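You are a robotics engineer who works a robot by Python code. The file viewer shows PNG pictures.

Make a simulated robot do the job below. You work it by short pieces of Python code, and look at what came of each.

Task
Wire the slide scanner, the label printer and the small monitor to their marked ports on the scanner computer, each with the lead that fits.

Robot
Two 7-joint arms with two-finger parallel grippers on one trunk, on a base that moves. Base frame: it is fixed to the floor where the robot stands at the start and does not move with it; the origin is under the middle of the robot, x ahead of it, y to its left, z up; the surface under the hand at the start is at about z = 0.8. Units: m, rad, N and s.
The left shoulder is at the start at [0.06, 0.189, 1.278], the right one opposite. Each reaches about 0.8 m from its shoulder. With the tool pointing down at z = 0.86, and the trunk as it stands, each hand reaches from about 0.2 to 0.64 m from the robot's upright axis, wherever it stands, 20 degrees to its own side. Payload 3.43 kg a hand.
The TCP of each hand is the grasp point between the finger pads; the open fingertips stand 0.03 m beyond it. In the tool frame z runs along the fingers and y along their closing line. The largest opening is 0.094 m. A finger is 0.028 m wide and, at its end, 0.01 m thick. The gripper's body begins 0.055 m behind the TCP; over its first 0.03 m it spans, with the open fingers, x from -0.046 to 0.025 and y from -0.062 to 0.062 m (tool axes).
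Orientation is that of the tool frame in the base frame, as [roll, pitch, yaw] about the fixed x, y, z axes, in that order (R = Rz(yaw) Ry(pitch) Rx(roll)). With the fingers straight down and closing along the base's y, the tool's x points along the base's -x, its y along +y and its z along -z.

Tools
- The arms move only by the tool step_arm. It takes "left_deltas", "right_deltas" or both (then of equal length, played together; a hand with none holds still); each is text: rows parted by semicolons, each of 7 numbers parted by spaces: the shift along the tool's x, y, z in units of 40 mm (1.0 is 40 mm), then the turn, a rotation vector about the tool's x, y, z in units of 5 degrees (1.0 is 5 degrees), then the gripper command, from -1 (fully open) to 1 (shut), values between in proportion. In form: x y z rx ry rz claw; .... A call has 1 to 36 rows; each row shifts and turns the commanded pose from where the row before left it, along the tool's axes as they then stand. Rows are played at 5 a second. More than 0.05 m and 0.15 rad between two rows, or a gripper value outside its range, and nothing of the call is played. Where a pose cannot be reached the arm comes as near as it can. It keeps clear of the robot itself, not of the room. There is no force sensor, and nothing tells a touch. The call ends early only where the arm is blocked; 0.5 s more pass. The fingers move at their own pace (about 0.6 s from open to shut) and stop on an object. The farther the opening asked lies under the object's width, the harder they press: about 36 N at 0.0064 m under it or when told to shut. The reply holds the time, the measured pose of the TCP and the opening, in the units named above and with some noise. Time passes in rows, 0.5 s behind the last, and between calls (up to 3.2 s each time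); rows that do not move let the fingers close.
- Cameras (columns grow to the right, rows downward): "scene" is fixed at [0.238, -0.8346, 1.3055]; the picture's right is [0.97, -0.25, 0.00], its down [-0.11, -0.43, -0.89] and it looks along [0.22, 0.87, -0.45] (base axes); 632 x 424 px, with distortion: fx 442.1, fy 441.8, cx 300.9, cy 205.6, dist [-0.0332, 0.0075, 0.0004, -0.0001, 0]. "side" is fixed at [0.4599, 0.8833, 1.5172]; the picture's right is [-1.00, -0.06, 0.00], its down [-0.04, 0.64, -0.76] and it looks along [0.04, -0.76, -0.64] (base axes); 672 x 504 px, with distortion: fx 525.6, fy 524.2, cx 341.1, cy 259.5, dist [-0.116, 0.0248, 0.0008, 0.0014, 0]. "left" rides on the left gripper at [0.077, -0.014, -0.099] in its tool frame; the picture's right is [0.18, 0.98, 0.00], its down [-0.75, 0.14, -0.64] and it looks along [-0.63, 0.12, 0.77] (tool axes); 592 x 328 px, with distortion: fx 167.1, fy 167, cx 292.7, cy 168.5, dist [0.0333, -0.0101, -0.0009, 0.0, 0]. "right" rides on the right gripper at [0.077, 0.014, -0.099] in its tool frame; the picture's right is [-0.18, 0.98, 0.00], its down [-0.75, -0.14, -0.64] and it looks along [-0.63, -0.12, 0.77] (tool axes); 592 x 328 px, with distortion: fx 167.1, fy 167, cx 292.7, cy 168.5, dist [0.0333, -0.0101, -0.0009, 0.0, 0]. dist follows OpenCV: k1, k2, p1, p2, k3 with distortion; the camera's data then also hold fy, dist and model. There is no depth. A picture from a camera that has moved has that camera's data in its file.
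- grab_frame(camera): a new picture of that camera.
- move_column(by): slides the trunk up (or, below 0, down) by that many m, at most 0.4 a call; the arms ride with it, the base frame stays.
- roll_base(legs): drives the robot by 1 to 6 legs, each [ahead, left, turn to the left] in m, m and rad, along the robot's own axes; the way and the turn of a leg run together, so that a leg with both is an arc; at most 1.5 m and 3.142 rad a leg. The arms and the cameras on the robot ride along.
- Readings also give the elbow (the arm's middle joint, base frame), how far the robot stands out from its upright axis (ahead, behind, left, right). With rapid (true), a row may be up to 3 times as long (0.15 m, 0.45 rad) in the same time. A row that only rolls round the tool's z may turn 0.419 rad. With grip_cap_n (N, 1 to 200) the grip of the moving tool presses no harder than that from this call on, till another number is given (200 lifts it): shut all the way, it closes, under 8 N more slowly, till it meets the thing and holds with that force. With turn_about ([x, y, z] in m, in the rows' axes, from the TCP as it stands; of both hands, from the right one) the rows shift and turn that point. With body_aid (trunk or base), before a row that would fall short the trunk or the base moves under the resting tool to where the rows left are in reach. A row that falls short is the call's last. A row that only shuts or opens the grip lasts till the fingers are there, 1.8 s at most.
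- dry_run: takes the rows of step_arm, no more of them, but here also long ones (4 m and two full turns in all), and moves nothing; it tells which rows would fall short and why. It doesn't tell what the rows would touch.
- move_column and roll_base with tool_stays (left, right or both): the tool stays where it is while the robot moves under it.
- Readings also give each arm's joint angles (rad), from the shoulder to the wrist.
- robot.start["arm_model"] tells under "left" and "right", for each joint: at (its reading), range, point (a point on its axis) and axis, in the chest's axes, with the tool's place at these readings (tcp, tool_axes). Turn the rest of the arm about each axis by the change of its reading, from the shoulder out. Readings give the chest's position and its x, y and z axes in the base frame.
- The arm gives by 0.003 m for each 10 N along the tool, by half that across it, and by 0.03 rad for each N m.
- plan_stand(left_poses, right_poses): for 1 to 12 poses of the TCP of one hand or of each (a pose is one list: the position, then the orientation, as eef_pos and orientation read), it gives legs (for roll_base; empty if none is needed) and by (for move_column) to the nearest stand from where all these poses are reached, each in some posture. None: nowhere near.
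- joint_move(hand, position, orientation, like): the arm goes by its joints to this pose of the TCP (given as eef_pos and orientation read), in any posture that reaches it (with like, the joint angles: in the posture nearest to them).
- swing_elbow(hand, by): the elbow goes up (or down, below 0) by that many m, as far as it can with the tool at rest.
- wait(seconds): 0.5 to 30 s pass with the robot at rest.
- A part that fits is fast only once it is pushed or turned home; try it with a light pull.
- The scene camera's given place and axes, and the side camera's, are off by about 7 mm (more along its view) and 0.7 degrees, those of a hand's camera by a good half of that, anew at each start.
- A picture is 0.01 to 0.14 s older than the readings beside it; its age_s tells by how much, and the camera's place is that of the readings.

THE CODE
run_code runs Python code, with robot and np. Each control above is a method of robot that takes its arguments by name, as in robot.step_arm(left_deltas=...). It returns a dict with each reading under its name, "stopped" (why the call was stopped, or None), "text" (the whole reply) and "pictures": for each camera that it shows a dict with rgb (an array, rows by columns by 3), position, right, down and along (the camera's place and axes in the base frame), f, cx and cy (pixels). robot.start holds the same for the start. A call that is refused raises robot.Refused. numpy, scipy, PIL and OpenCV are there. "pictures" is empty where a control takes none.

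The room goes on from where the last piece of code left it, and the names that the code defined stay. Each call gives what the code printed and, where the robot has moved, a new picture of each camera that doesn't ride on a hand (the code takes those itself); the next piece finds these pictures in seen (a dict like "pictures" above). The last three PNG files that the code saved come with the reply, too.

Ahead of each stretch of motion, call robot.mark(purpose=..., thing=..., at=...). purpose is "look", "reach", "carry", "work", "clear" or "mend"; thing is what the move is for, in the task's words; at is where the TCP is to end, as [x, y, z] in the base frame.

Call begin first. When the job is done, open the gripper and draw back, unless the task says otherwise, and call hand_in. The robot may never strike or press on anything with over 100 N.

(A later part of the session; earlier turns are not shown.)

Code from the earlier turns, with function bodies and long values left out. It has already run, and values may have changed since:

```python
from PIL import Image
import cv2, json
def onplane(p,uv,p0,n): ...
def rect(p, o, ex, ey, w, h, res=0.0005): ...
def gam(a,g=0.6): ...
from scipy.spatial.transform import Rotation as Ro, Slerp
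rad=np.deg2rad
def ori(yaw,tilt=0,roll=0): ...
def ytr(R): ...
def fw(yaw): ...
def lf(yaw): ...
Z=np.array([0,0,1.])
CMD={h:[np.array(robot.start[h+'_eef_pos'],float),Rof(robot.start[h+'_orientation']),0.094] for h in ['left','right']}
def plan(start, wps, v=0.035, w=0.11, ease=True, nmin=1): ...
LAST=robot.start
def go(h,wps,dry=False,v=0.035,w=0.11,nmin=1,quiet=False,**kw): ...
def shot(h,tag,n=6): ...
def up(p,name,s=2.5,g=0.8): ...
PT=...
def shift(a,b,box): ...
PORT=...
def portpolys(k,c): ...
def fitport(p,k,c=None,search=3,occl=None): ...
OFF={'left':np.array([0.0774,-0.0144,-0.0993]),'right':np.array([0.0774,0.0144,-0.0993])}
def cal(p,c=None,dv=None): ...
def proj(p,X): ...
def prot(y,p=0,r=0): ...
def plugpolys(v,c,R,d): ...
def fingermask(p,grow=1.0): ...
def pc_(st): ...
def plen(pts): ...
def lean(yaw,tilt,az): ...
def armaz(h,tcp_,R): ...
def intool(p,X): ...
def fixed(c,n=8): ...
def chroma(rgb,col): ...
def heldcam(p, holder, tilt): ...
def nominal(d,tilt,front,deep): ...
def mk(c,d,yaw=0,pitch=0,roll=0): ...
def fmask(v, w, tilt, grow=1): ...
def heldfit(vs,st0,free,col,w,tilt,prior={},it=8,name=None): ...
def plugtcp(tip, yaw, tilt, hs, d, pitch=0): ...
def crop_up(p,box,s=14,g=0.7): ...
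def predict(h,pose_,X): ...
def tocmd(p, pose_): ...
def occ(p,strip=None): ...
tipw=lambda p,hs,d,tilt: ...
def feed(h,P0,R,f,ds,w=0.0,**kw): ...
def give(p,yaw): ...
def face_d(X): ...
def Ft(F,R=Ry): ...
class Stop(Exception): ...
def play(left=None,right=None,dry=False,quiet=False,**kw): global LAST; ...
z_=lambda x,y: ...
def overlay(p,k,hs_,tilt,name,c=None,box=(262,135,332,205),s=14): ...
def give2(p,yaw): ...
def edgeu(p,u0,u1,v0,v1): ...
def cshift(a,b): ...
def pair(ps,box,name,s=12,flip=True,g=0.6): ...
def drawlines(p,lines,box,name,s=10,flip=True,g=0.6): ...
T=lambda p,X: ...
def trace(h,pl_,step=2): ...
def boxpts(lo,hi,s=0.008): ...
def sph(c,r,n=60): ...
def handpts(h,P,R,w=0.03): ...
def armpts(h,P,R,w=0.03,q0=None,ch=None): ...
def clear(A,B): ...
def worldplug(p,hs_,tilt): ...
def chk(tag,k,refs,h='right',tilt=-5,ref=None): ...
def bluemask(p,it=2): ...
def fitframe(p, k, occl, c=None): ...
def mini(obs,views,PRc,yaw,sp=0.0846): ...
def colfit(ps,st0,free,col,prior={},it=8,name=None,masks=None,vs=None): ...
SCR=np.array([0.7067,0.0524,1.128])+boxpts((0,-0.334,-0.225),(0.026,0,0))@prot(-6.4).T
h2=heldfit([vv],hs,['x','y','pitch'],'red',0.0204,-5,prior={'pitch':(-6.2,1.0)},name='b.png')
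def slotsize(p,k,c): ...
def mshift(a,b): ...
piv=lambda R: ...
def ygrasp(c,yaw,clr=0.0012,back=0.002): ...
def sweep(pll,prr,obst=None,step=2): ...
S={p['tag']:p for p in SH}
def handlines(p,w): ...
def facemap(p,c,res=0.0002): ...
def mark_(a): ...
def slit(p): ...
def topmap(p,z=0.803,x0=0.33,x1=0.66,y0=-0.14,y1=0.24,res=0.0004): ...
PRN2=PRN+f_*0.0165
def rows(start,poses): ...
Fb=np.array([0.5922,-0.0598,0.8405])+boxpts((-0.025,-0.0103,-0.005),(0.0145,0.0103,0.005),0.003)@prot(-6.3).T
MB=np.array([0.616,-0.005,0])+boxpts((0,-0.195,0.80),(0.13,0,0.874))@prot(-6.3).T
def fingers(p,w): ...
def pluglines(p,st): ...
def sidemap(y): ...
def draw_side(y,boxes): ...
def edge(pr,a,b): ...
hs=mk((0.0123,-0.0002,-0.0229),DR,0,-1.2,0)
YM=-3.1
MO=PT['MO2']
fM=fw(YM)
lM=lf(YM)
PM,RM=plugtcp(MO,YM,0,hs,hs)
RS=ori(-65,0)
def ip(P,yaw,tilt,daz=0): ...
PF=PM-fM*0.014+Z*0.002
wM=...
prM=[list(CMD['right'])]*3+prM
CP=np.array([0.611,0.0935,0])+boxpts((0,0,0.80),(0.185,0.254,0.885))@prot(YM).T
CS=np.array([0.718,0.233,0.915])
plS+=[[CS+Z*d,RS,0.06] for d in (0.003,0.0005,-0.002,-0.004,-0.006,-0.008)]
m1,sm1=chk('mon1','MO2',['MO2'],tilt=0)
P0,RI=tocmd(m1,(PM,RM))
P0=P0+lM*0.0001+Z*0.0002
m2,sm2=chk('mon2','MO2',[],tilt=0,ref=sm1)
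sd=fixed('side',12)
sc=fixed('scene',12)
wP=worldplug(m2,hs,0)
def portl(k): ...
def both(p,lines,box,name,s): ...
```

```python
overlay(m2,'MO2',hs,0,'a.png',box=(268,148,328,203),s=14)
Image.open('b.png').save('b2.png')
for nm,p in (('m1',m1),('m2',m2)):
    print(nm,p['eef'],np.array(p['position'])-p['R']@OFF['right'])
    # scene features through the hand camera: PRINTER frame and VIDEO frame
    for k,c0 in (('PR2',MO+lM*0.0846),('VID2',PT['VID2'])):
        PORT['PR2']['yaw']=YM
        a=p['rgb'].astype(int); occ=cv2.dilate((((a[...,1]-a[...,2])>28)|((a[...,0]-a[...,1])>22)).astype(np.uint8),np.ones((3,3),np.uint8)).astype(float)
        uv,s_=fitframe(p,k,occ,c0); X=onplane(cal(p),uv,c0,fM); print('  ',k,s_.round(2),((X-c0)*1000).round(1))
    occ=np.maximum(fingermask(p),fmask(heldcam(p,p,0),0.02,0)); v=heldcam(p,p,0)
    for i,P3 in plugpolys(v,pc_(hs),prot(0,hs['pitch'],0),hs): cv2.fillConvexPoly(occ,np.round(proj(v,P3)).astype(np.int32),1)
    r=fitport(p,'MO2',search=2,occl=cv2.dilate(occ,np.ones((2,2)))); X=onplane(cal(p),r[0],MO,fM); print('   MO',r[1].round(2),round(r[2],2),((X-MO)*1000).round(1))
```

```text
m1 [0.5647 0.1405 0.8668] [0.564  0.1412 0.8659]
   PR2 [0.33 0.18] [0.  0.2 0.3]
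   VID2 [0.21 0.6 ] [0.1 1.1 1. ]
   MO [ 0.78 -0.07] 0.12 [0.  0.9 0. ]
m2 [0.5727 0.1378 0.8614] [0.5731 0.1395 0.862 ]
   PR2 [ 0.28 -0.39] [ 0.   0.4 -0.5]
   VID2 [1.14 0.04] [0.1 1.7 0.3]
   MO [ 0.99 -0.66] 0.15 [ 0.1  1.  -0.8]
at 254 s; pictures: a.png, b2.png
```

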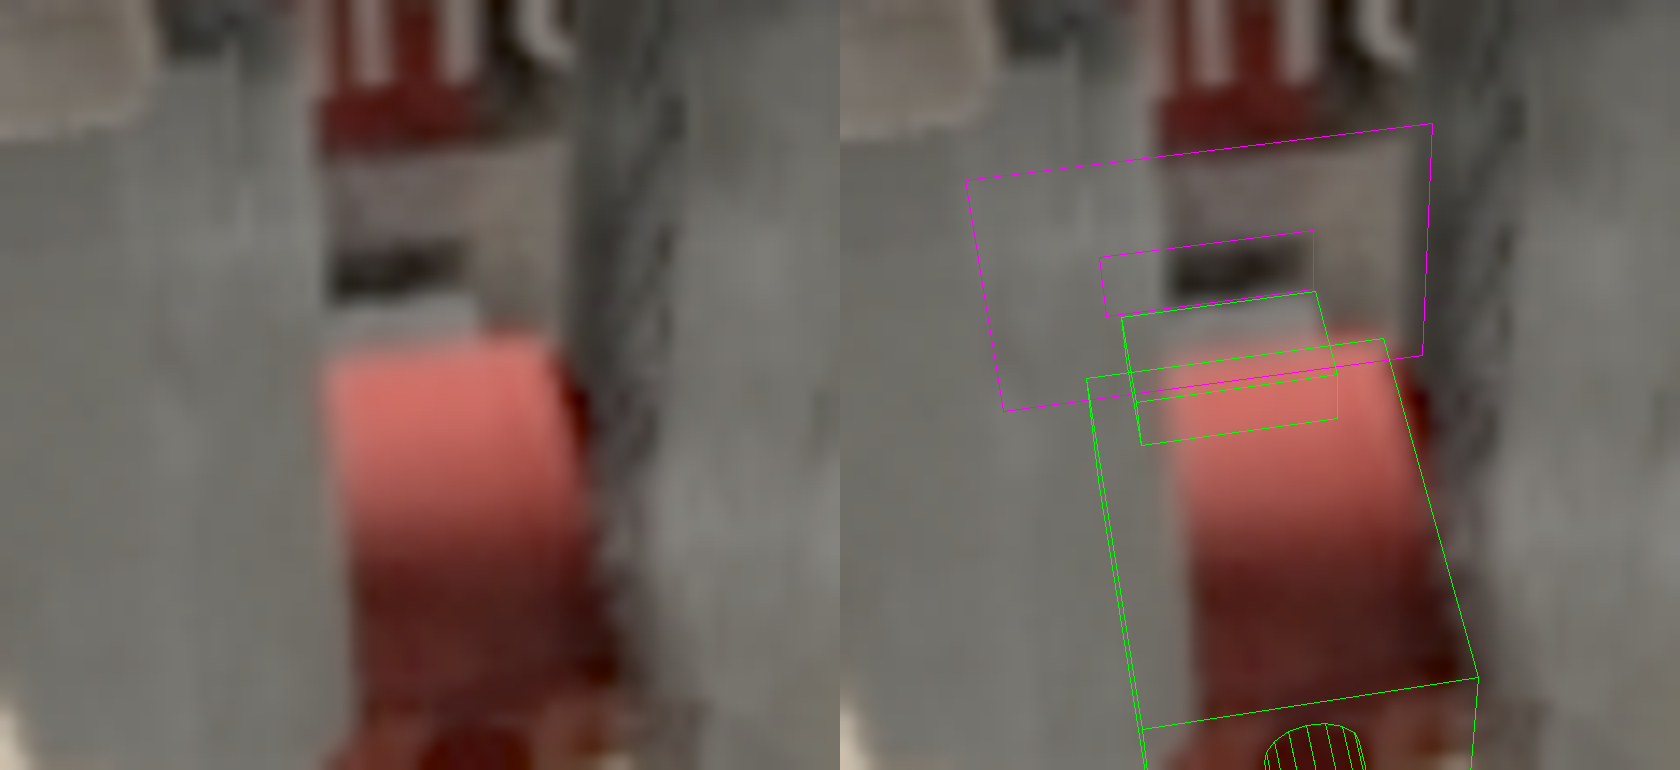

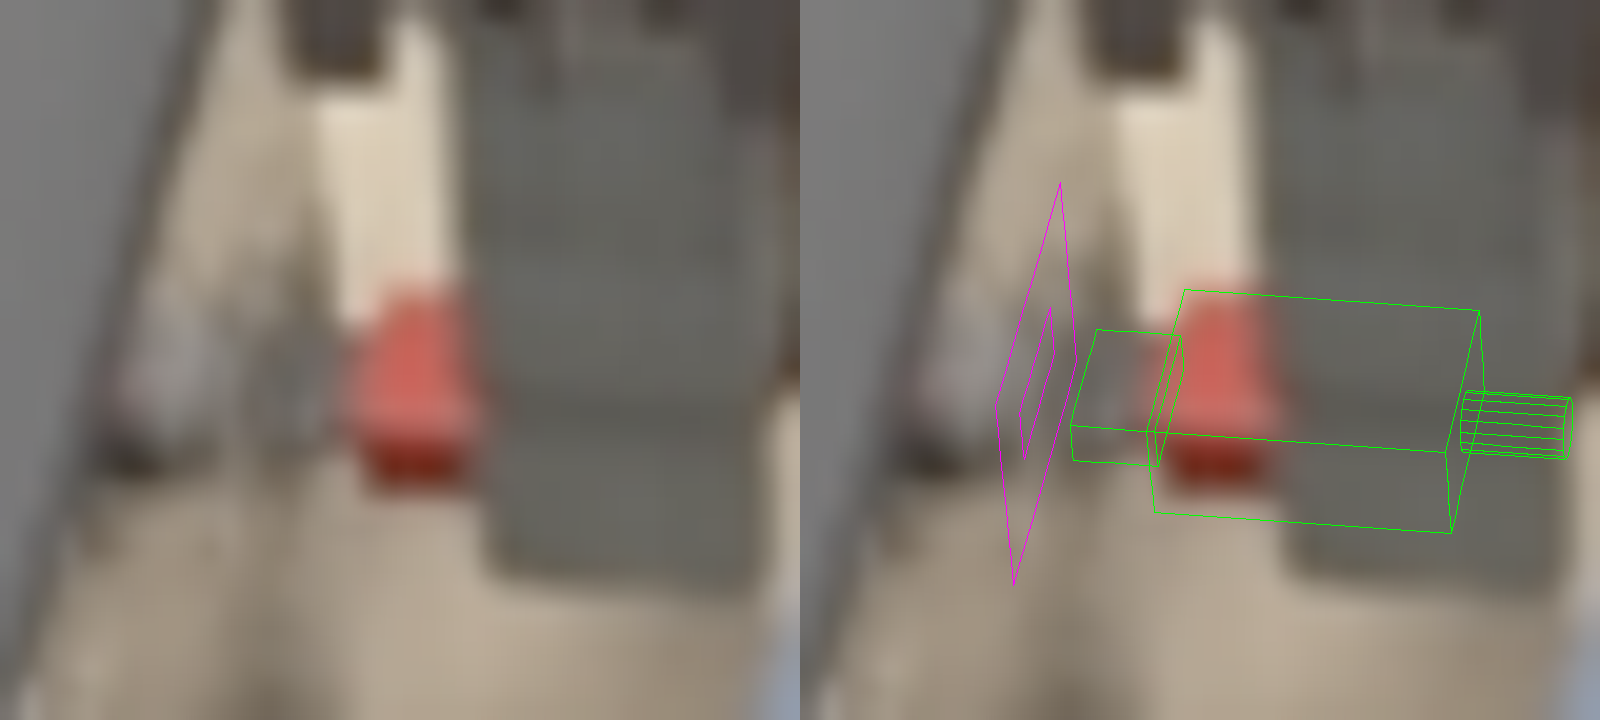

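```python
P0=P0+lM*0.0006+Z*0.0003
RI2=Ro.from_euler('z',rad(-0.1)).as_matrix()@Ro.from_rotvec(-lM*rad(0.35)).as_matrix()@RI
pv=lambda R: R@ori(0,0).T@(pc_(hs)+[0.02,0,0]); P0=P0+pv(RI)-pv(RI2); RI=RI2
feed('right',P0,RI,fM,[-0.002,-0.0005,0.001,0.0025,0.004,0.0055,0.007])
m3,sm3=chk('mon3','MO2',[],tilt=0,ref=sm1)
overlay(m3,'MO2',hs,0,'a.png',box=(268,148,328,203),s=14)
pair([sm2,sm3],(275,262,315,298),'b.png',s=18,flip=False)
```

```text
give (array([-3.7, -0.7,  0.9]), array([0.11, 0.34, 0.28]))
tip rel [ 2.3 -1.2 -0.1]
computer [ 0.12 -0.21] [ 0.01 -0.  ]
at 256 s; pictures: scene, side, a.png, b.png
```

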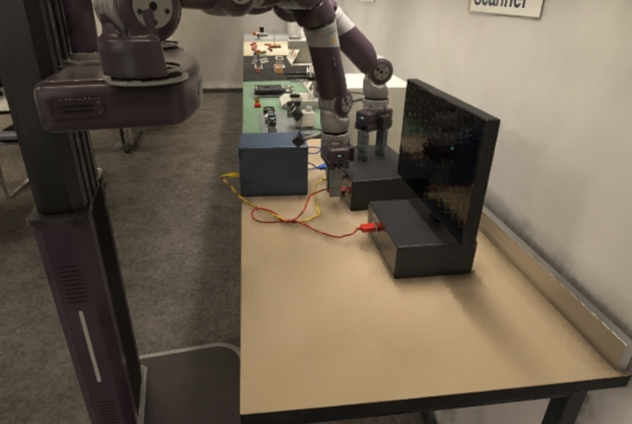

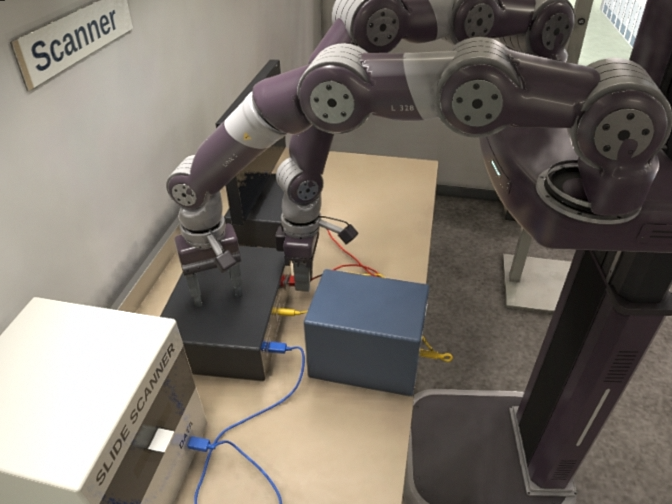

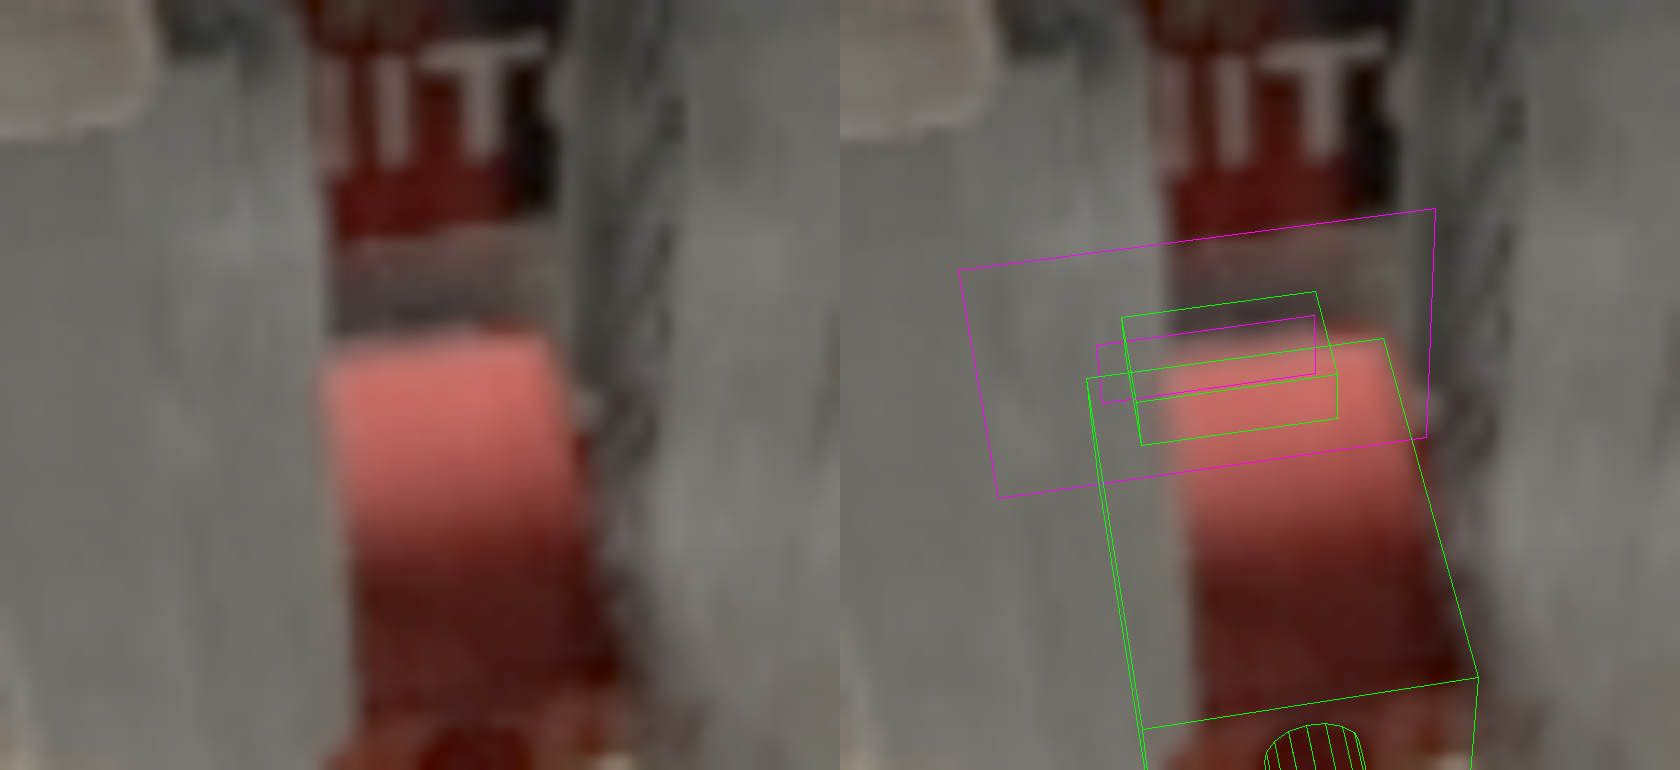

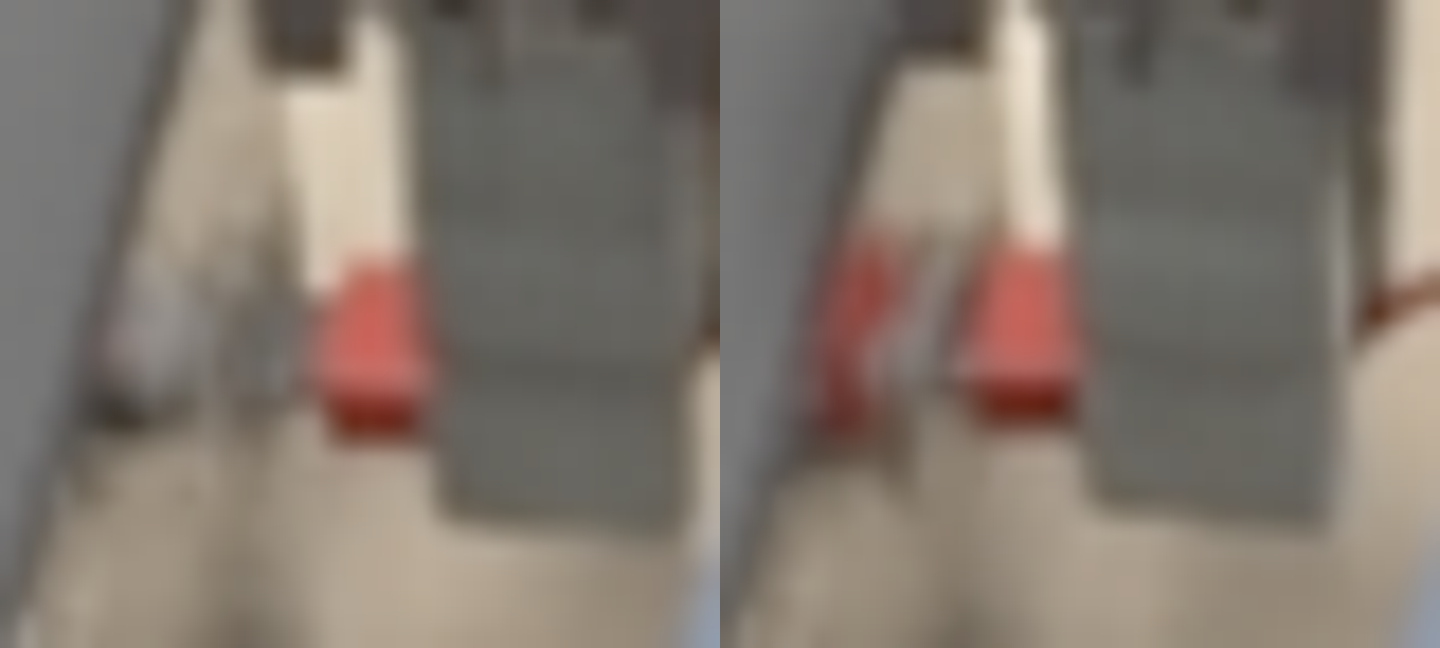

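```python
feed('right',P0,RI,fM,[0.0085,0.010,0.0115,0.013,0.0145])
m4,sm4=chk('mon4','MO2',[],tilt=0,ref=sm1)
overlay(m4,'MO2',hs,0,'a.png',box=(268,148,328,203),s=14)
pair([sm3,sm4],(275,262,315,298),'b.png',s=18,flip=False)
```

```text
give (array([-4.7, -1.8,  1.2]), array([-0.07,  0.46, -0.01]))
tip rel [ 8.7 -2.5  0.1]
computer [ 0.26 -0.52] [ 0.01 -0.  ]
at 257 s; pictures: scene, side, a.png, b.png
```

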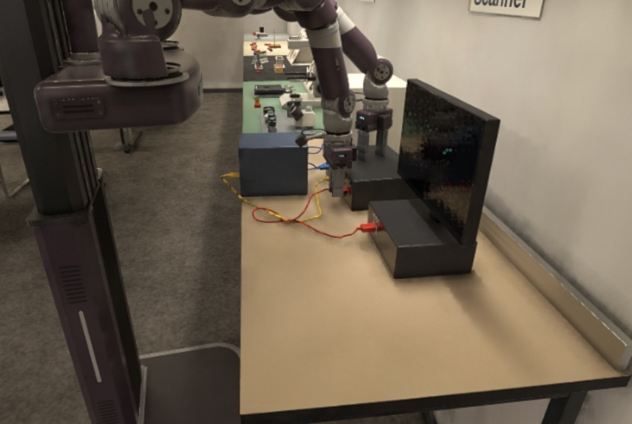

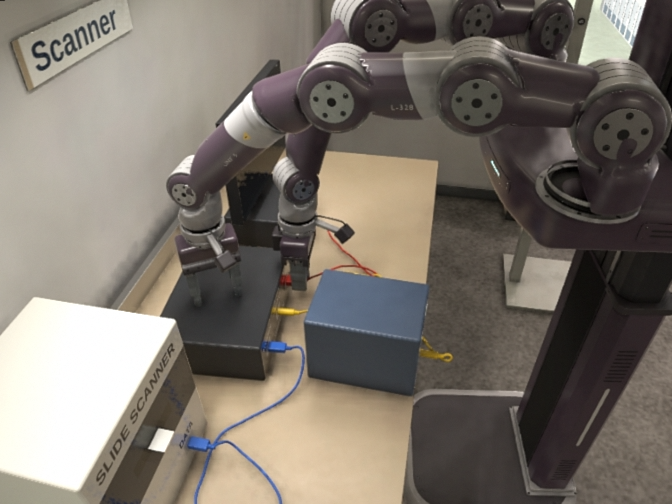

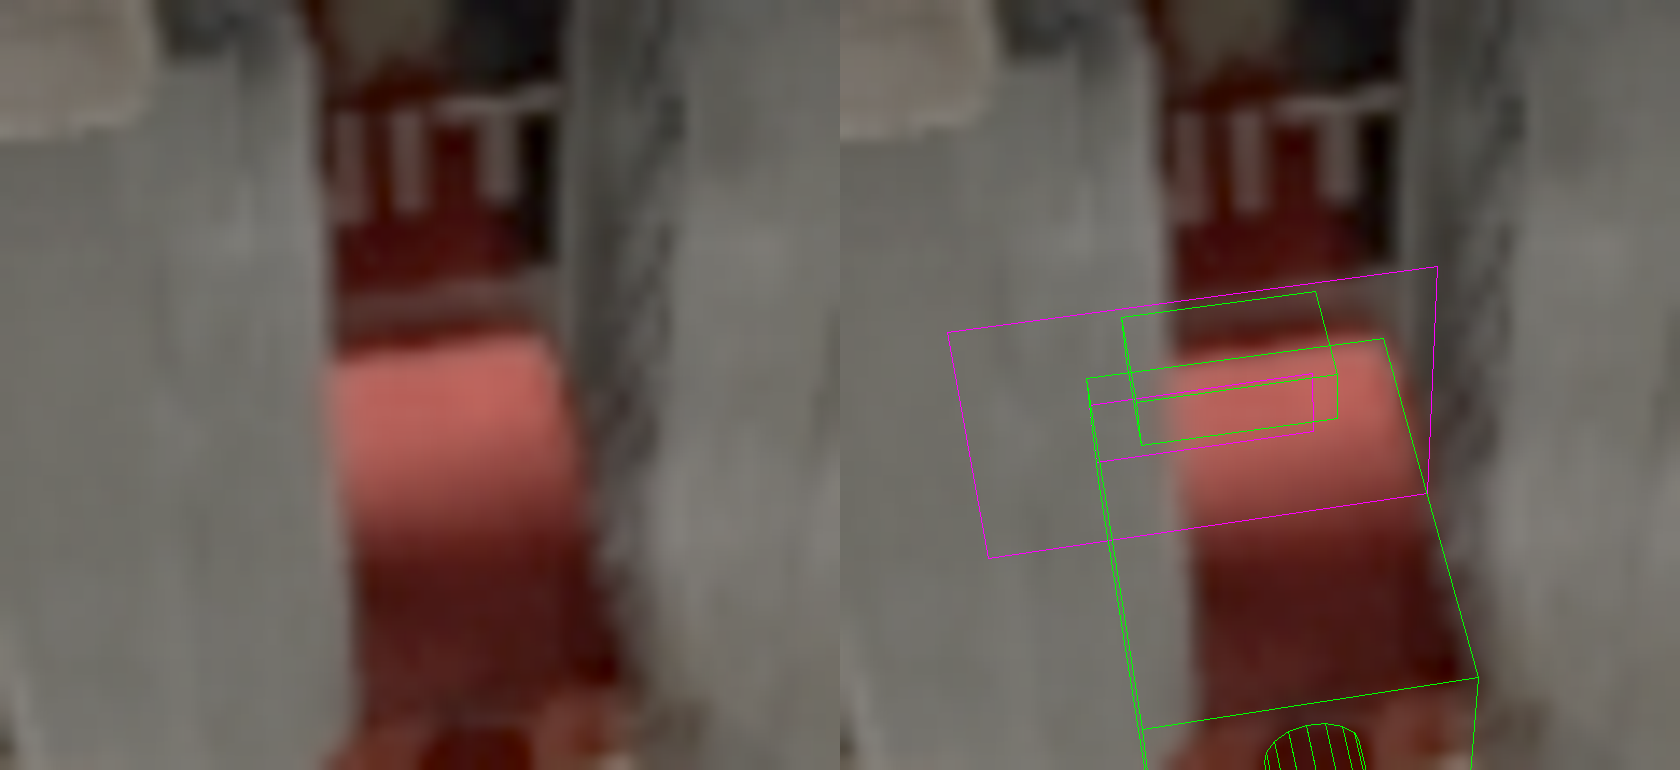

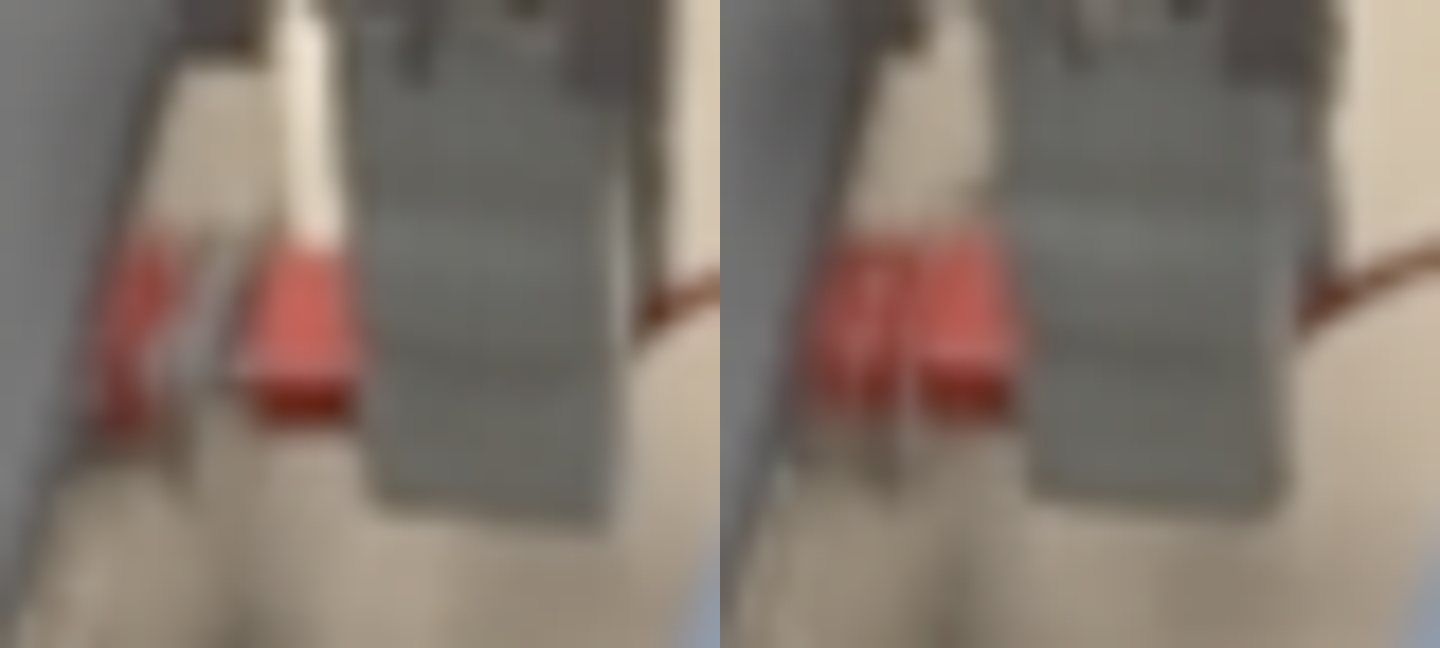

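```python
feed('right',P0,RI,fM,[0.0158,0.017])
m5,sm5=chk('mon5','MO2',[],tilt=0,ref=sm1)
pair([m3,m4,m5],(278,158,312,203),'a.png',s=15)
pair([sm4,sm5],(275,262,315,298),'b.png',s=18,flip=False)
print('lettering 3->4, 4->5',shift(m3,m4,(290,184,302,200))[0].round(2),shift(m4,m5,(290,181,302,198))[0].round(2))
```

```text
give (array([-4.7, -1.4,  1.2]), array([0.  , 0.57, 0.27]))
tip rel [11.2 -1.9 -0. ]
computer [ 0.23 -0.89] [ 0.01 -0.  ]
Traceback (most recent call last):
  File "code183", line 5, in <module>
    print('lettering 3->4, 4->5',shift(m3,m4,(290,184,302,200))[0].round(2),shift(m4,m5,(290,181,302,198))[0].round(2))
                                 ~~~~~^^^^^^^^^^^^^^^^^^^^^^^^^
  File "code13", line 17, in shift
    c,M=cv2.findTransformECC(A[y0:y1,x0:x1],B,M,cv2.MOTION_TRANSLATION,(3,100,1e-6),None,1); return M[:,2]-[x0,y0],c
        ~~~~~~~~~~~~~~~~~~~~^^^^^^^^^^^^^^^^^^^^^^^^^^^^^^^^^^^^^^^^^^^^^^^^^^^^^^^^^^^^^^^
cv2.error: OpenCV(4.12.0) /io/opencv/modules/video/src/ecc.cpp:589: error: (-7:Iterations do not converge) The algorithm stopped before its convergence. The correlation is going to be minimized. Images may be uncorrelated or non-overlapped in function 'findTransformECC'
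at 258 s; pictures: scene, side, a.png, b.png
```

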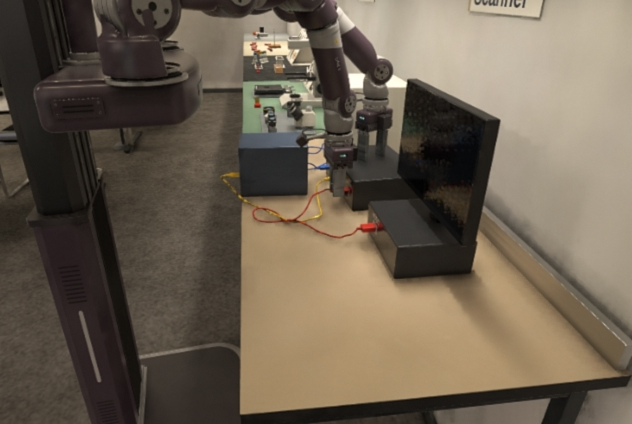

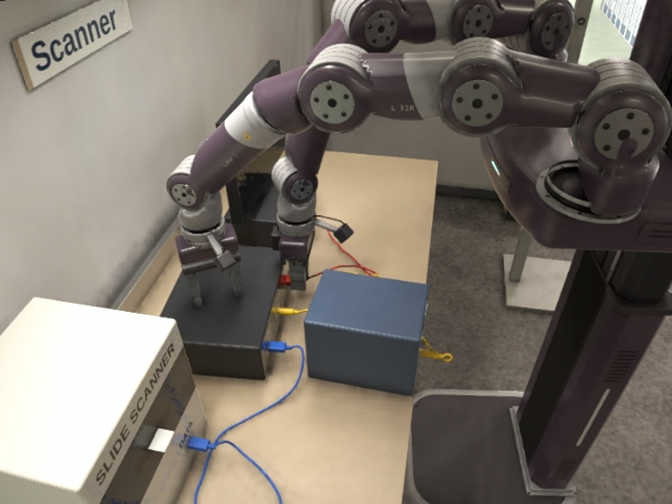

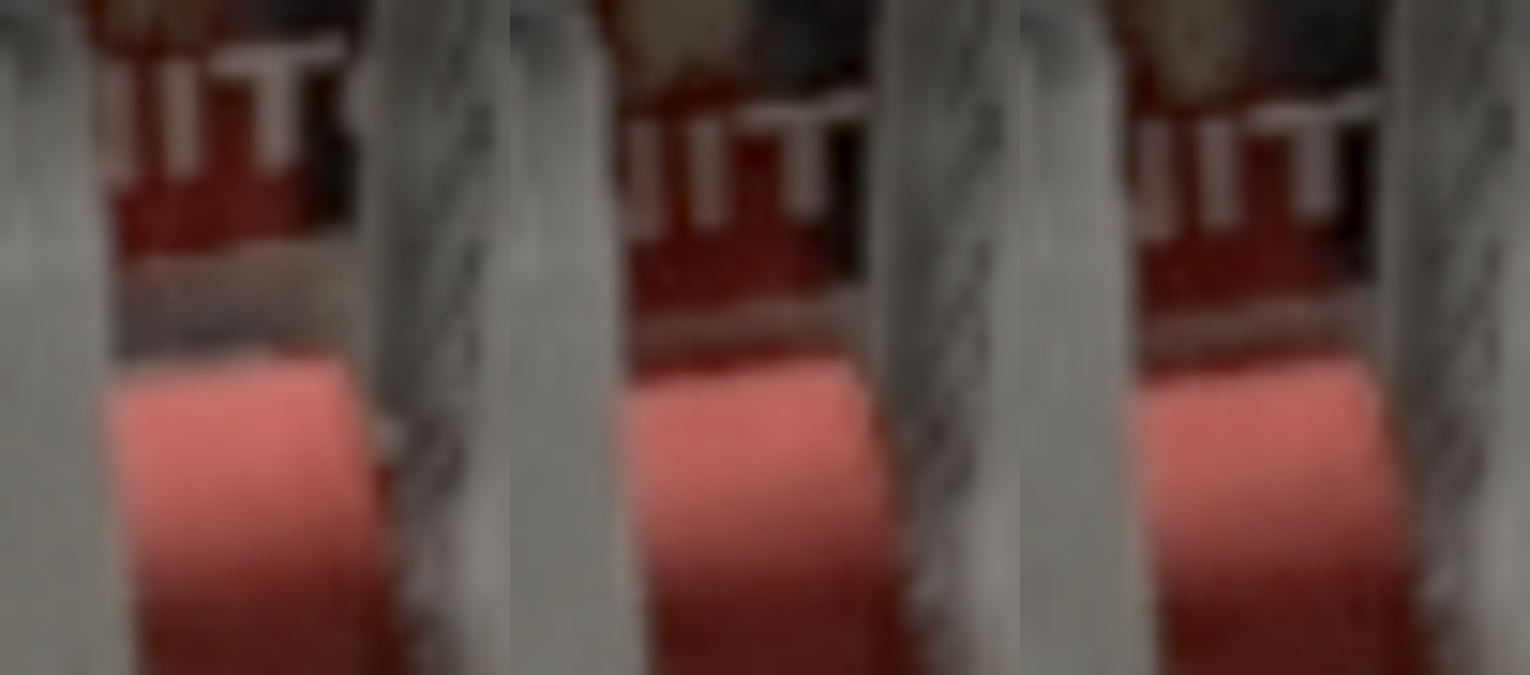

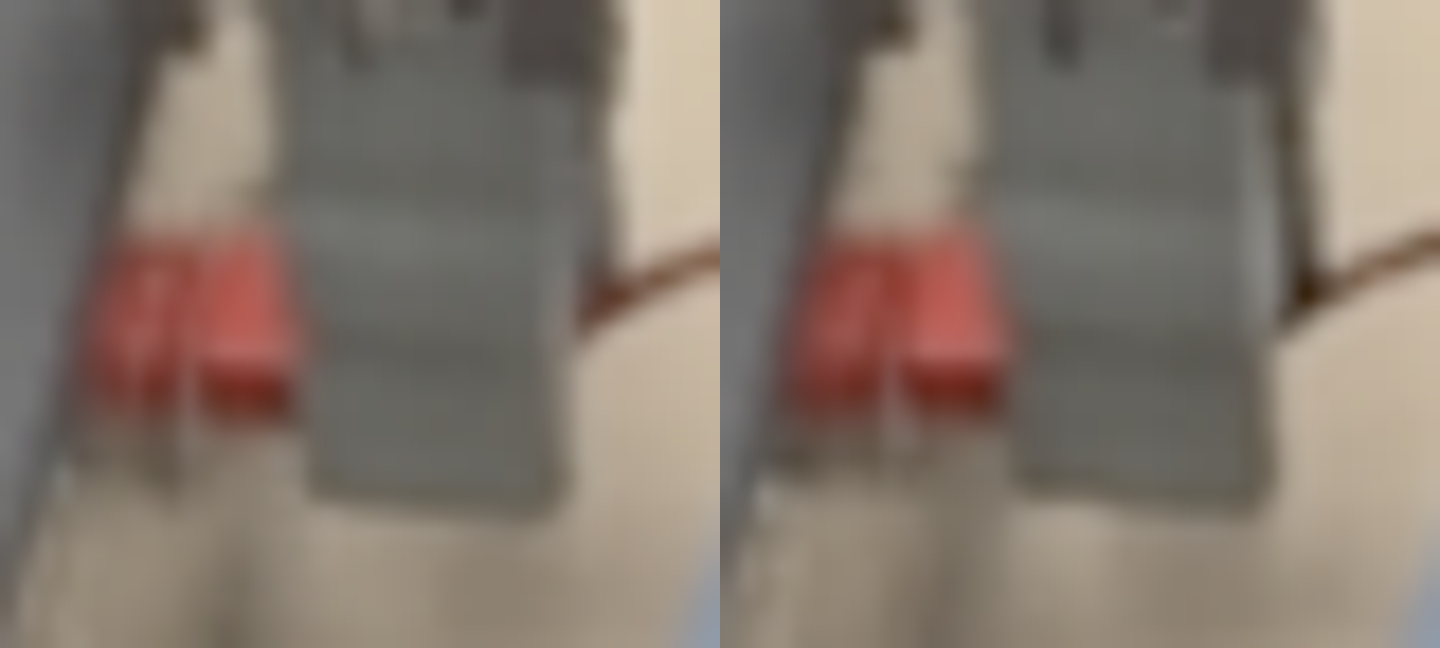

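```python
def gapmm(p,tilt,h_):
    # depth of the body's front edge before the port plate, from the plate's top edge, in the hand's level frame
    v=heldcam(p,p,tilt); Rp=prot(0,h_['pitch'],0); c=pc_(h_)
    I=rect(v,c+Rp@np.array([0.0145+0.012,0.003,0.0053]),Rp@np.array([0,-1.,0]),Rp@np.array([-1.,0,0]),0.008,0.02,0.0001).astype(float)
    pr=(I[...,1]+I[...,2]).mean(1); rr=I[...,0].mean(1); d1=np.gradient(pr); d2=np.gradient(rr)
    e2=100+d2[100:150].argmax(); e1=20+d1[20:e2-25].argmax()
    cam=Rp.T@(v['position']-c); 
    xe=0.0265-e1*1e-4; xf=0.0265-e2*1e-4; t=(0.01175-0.0053)/(cam[2]-0.0053); xplate=xe+t*(cam[0]-xe)
    return round((xplate-xf)*1000,2),round(xf*1000,1)
for nm,p in (('m3',m3),('m4',m4),('m5',m5)): print(nm,gapmm(p,0,hs))
print({k:round(float(h2[k]),4) for k in ('x','y','z','pitch')})
for t in ('vid5','vid6','vid7'): print(t,gapmm(S[t],-5,h2))
pair([S['vid6'],S['vid7'],m5],(278,148,312,203),'a.png',s=15)
```

```text
m3 (np.float64(-3.65), np.float64(15.2))
m4 (np.float64(-0.71), np.float64(15.0))
m5 (np.float64(-0.52), np.float64(14.9))
{'x': 0.0028, 'y': 0.0004, 'z': -0.0287, 'pitch': -6.2574}
vid5 (np.float64(0.18), np.float64(14.0))
vid6 (np.float64(-0.59), np.float64(14.2))
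vid7 (np.float64(-0.49), np.float64(14.1))
at 258 s; pictures: a.png
```

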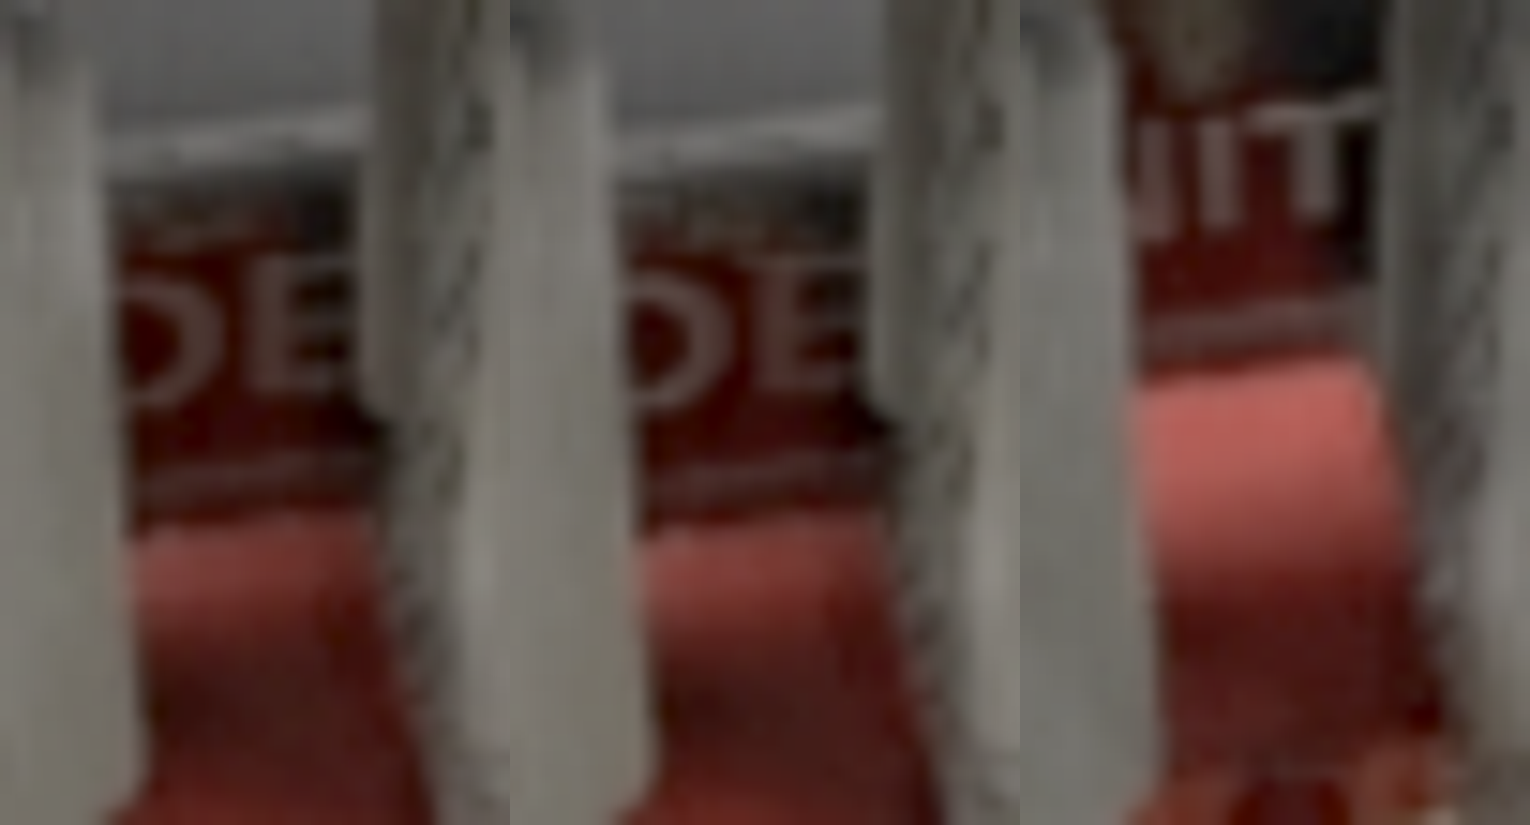

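```python
P0=P0-lM*0.0006
robot.mark(purpose='work',thing='light pull on the red plug in the computer MONITOR port',at=list(map(float,P0+fM*0.009)))
feed('right',P0,RI,fM,[0.0145,0.012,0.0102,0.0088])
m6,sm6=chk('mon6','MO2',[],tilt=0,ref=sm1)
print(gapmm(m6,0,hs))
pair([m3,m5,m6],(278,158,312,203),'a.png',s=15)
pair([sm5,sm6],(275,262,315,298),'b.png',s=18,flip=False)
```

```text
give (array([2.8, 0.3, 0.9]), array([ 0.17, -0.23, -0.07]))
tip rel [10.9 -1.   0.2]
computer [ 0.18 -0.88] [ 0.01 -0.  ]
(np.float64(-0.34), np.float64(15.0))
at 259 s; pictures: scene, side, a.png, b.png
```

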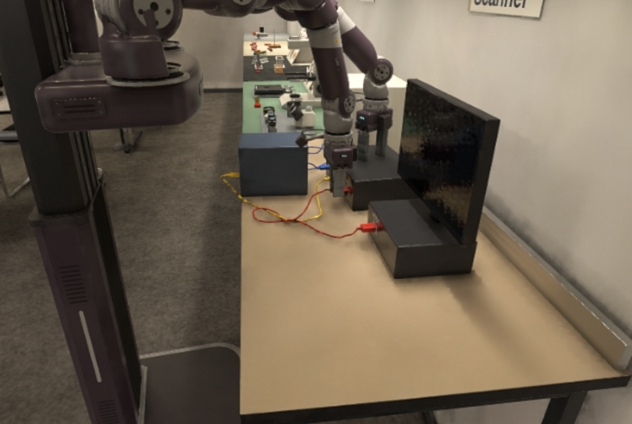

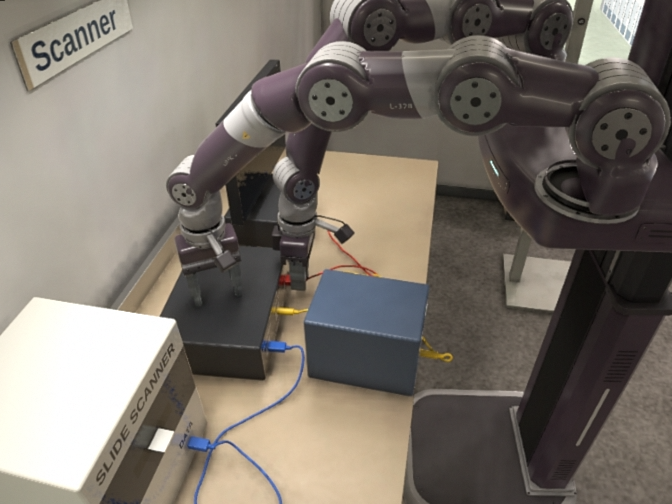

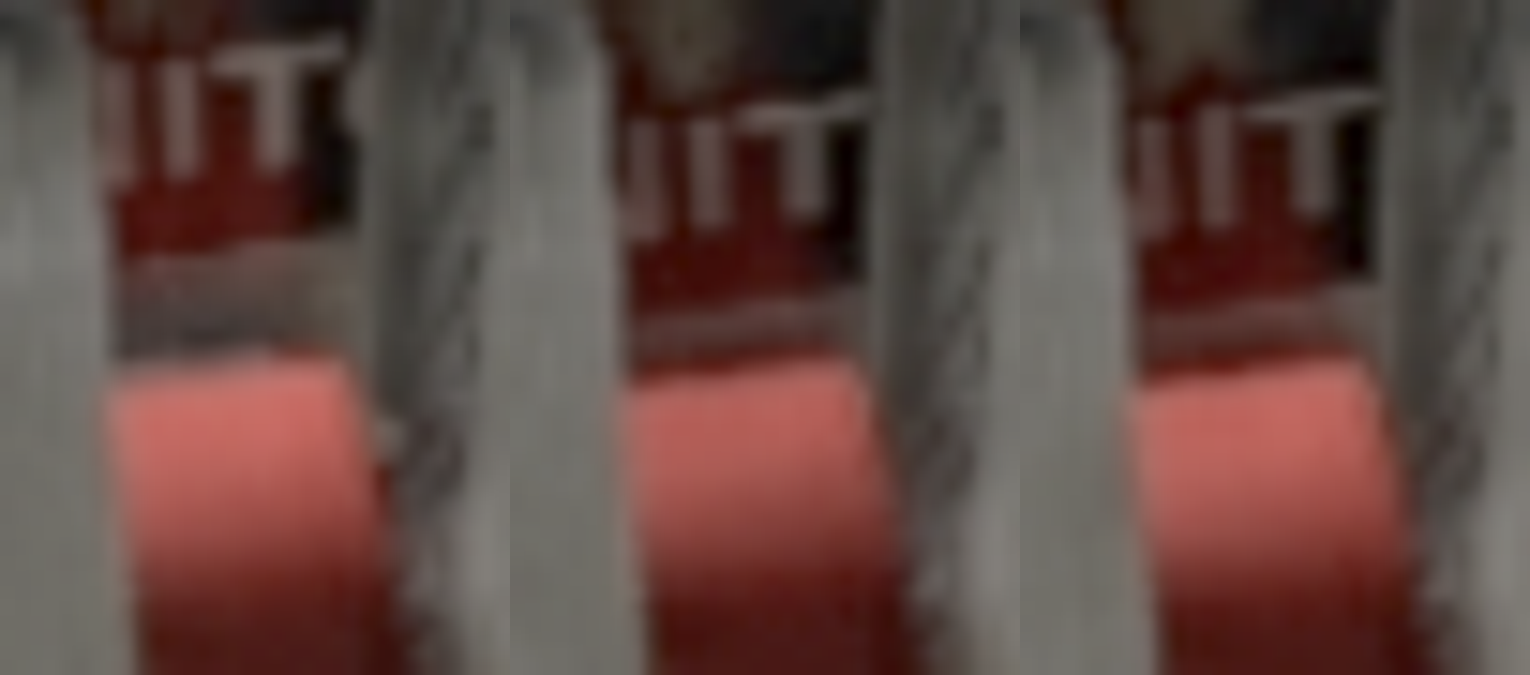

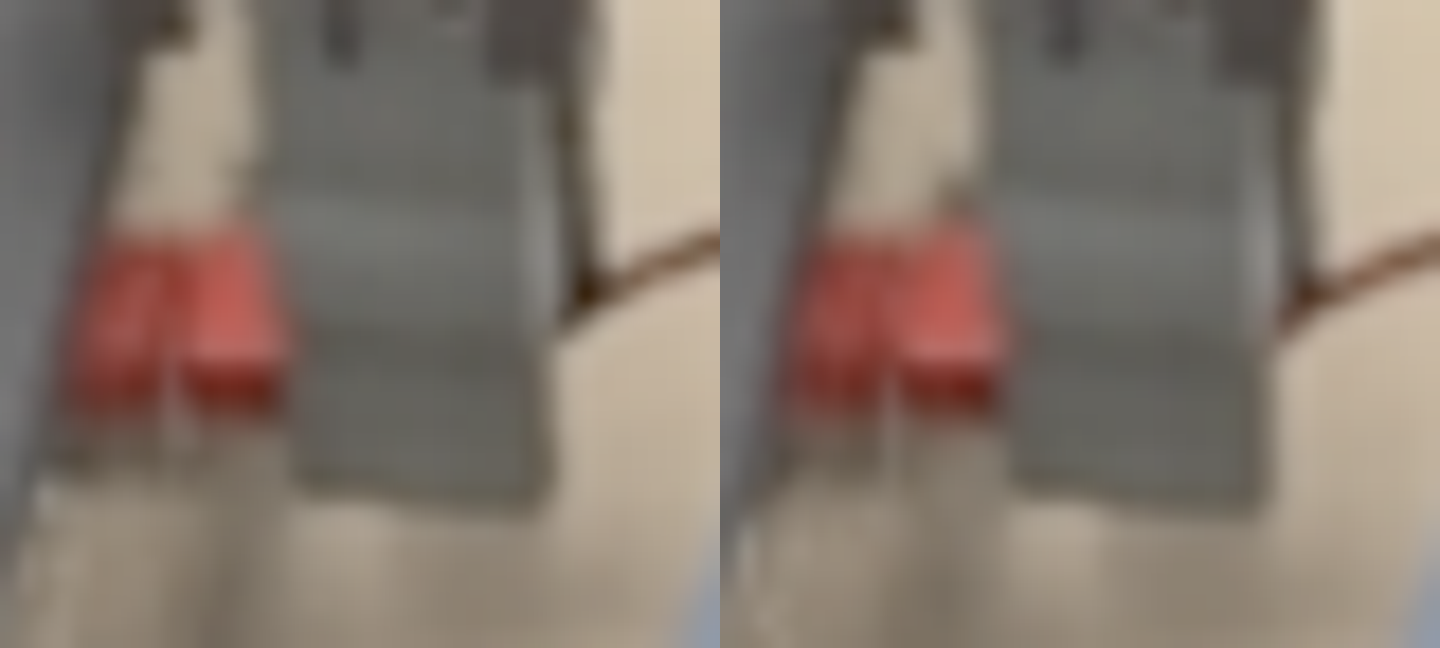

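```python
Pn=P0+fM*0.0122
rel=[[P0+fM*0.011,RI,0.0],[Pn,RI,0.0],[Pn,RI,0.034],[Pn,RI,0.034],[Pn,RI,0.034]]
PRend=np.array([0.535,0.05,1.02]); PLend=np.array([0.56,0.33,1.05])
prr=rel+plan(rel[-1],[[Pn+Z*0.045-fM*0.002,RI,0.036],[[0.57,0.11,0.97],ori(-3,-1),0.06],[PRend,ori(-3,-3),0.085]],v=0.022)
pll=[list(CMD['left'])]*6+plan(CMD['left'],[[CS+Z*0.045,RS,0.06],[[0.665,0.28,1.01],ori(-45,0),0.07],[PLend,ori(-12,0),0.085]],v=0.028)
SCN=np.array([0.70,0.4346,0])+boxpts((0,0,0.8),(0.2,0.24,1.04),0.012)@prot(-7.6).T
sweep(pll,prr,np.vstack([SCR,MB,PRN2,SCN])); trace('right',prr,3); trace('left',pll,3)
r=play(left=pll,right=prr,dry=True); assert 'every row is in reach' in r['text']
robot.mark(purpose='clear',thing='both hands off the red plug and the computer',at=list(map(float,PRend)))
play(left=pll,right=prr)
fR=shot('right','endR',n=10); fL=shot('left','endL',n=10); sd=fixed('side',12); sc=fixed('scene',12)
up(fR,'a.png'); up(fL,'b.png')
Image.fromarray(gam(sd['rgb'],0.8)).crop((170,195,470,475)).resize((1350,1260),Image.BICUBIC).save('c.png')
```

```text
[[0.036 0.036 0.036 0.037 0.041 0.051 0.071 0.11  0.141 0.148]
 [0.113 0.113 0.113 0.113 0.116 0.111 0.085 0.074 0.077 0.08 ]
 [0.031 0.032 0.032 0.032 0.047 0.055 0.072 0.099 0.116 0.116]]
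0 [0.587 0.137 0.862] [-0.46  1.41 -0.09  1.47 -0.04  0.32  0.56] 0.0 elbow [0.47 0.08 1.31]
3 [0.588 0.137 0.862] [-0.46  1.41 -0.09  1.47 -0.04  0.33  0.56] 0.0 elbow [0.47 0.08 1.31]
6 [0.588 0.137 0.884] [-0.46  1.35 -0.09  1.53 -0.04  0.33  0.56] 0.0 elbow [0.47 0.08 1.33]
9 [0.58  0.128 0.941] [-0.44  1.18 -0.1   1.68 -0.    0.38  0.51] 0.0 elbow [0.46 0.07 1.38]
12 [0.562 0.096 0.987] [-0.39  1.01 -0.09  1.84  0.03  0.4   0.41] 0.0 elbow [0.45 0.05 1.43]
15 [0.538 0.056 1.017] [-0.31  0.87 -0.07  2.    0.05  0.38  0.32] 0.0 elbow [0.43 0.02 1.47]
16 [0.535 0.05  1.02 ] [-0.29  0.86 -0.07  2.02  0.05  0.38  0.3 ] 0.0 elbow [0.43 0.01 1.47]
0 [0.718 0.233 0.907] [-0.16  1.49 -0.02  0.85 -0.    0.82 -0.98] 0.0 elbow [0.5  0.27 1.27]
3 [0.718 0.233 0.907] [-0.16  1.49 -0.02  0.85 -0.    0.82 -0.98] 0.0 elbow [0.5  0.27 1.27]
6 [0.718 0.233 0.917] [-0.16  1.46 -0.01  0.88 -0.    0.82 -0.98] 0.0 elbow [0.5  0.27 1.28]
9 [0.71  0.241 0.978] [-0.15  1.24  0.02  1.08 -0.    0.81 -0.89] 0.0 elbow [0.49 0.27 1.35]
12 [0.655 0.286 1.016] [-0.07  0.94  0.12  1.44 -0.    0.63 -0.66] 0.0 elbow [0.47 0.3  1.42]
15 [0.601 0.315 1.04 ] [-0.01  0.73  0.19  1.7  -0.    0.51 -0.42] 0.0 elbow [0.44 0.32 1.46]
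18 [0.56 0.33 1.05] [ 0.03  0.61  0.24  1.87 -0.    0.43 -0.24] 0.0 elbow [0.42 0.33 1.49]
every row is in reach
left t 264.0 pos [0.5583 0.3304 1.0488] ytr [-12.1   0.1  -0.2] err mm [-1.7  0.4 -1.2] rot [-0.23 -0.07 -0.07] grip 0.0848 stopped None
right t 264.0 pos [0.532  0.0495 1.0212] ytr [-2.8 -2.9 -0. ] err mm [-3.  -0.5  1.2] rot [-0.04 -0.08  0.16] grip 0.0847 stopped None
at 264 s; pictures: scene, side, a.png, b.png, c.png
```

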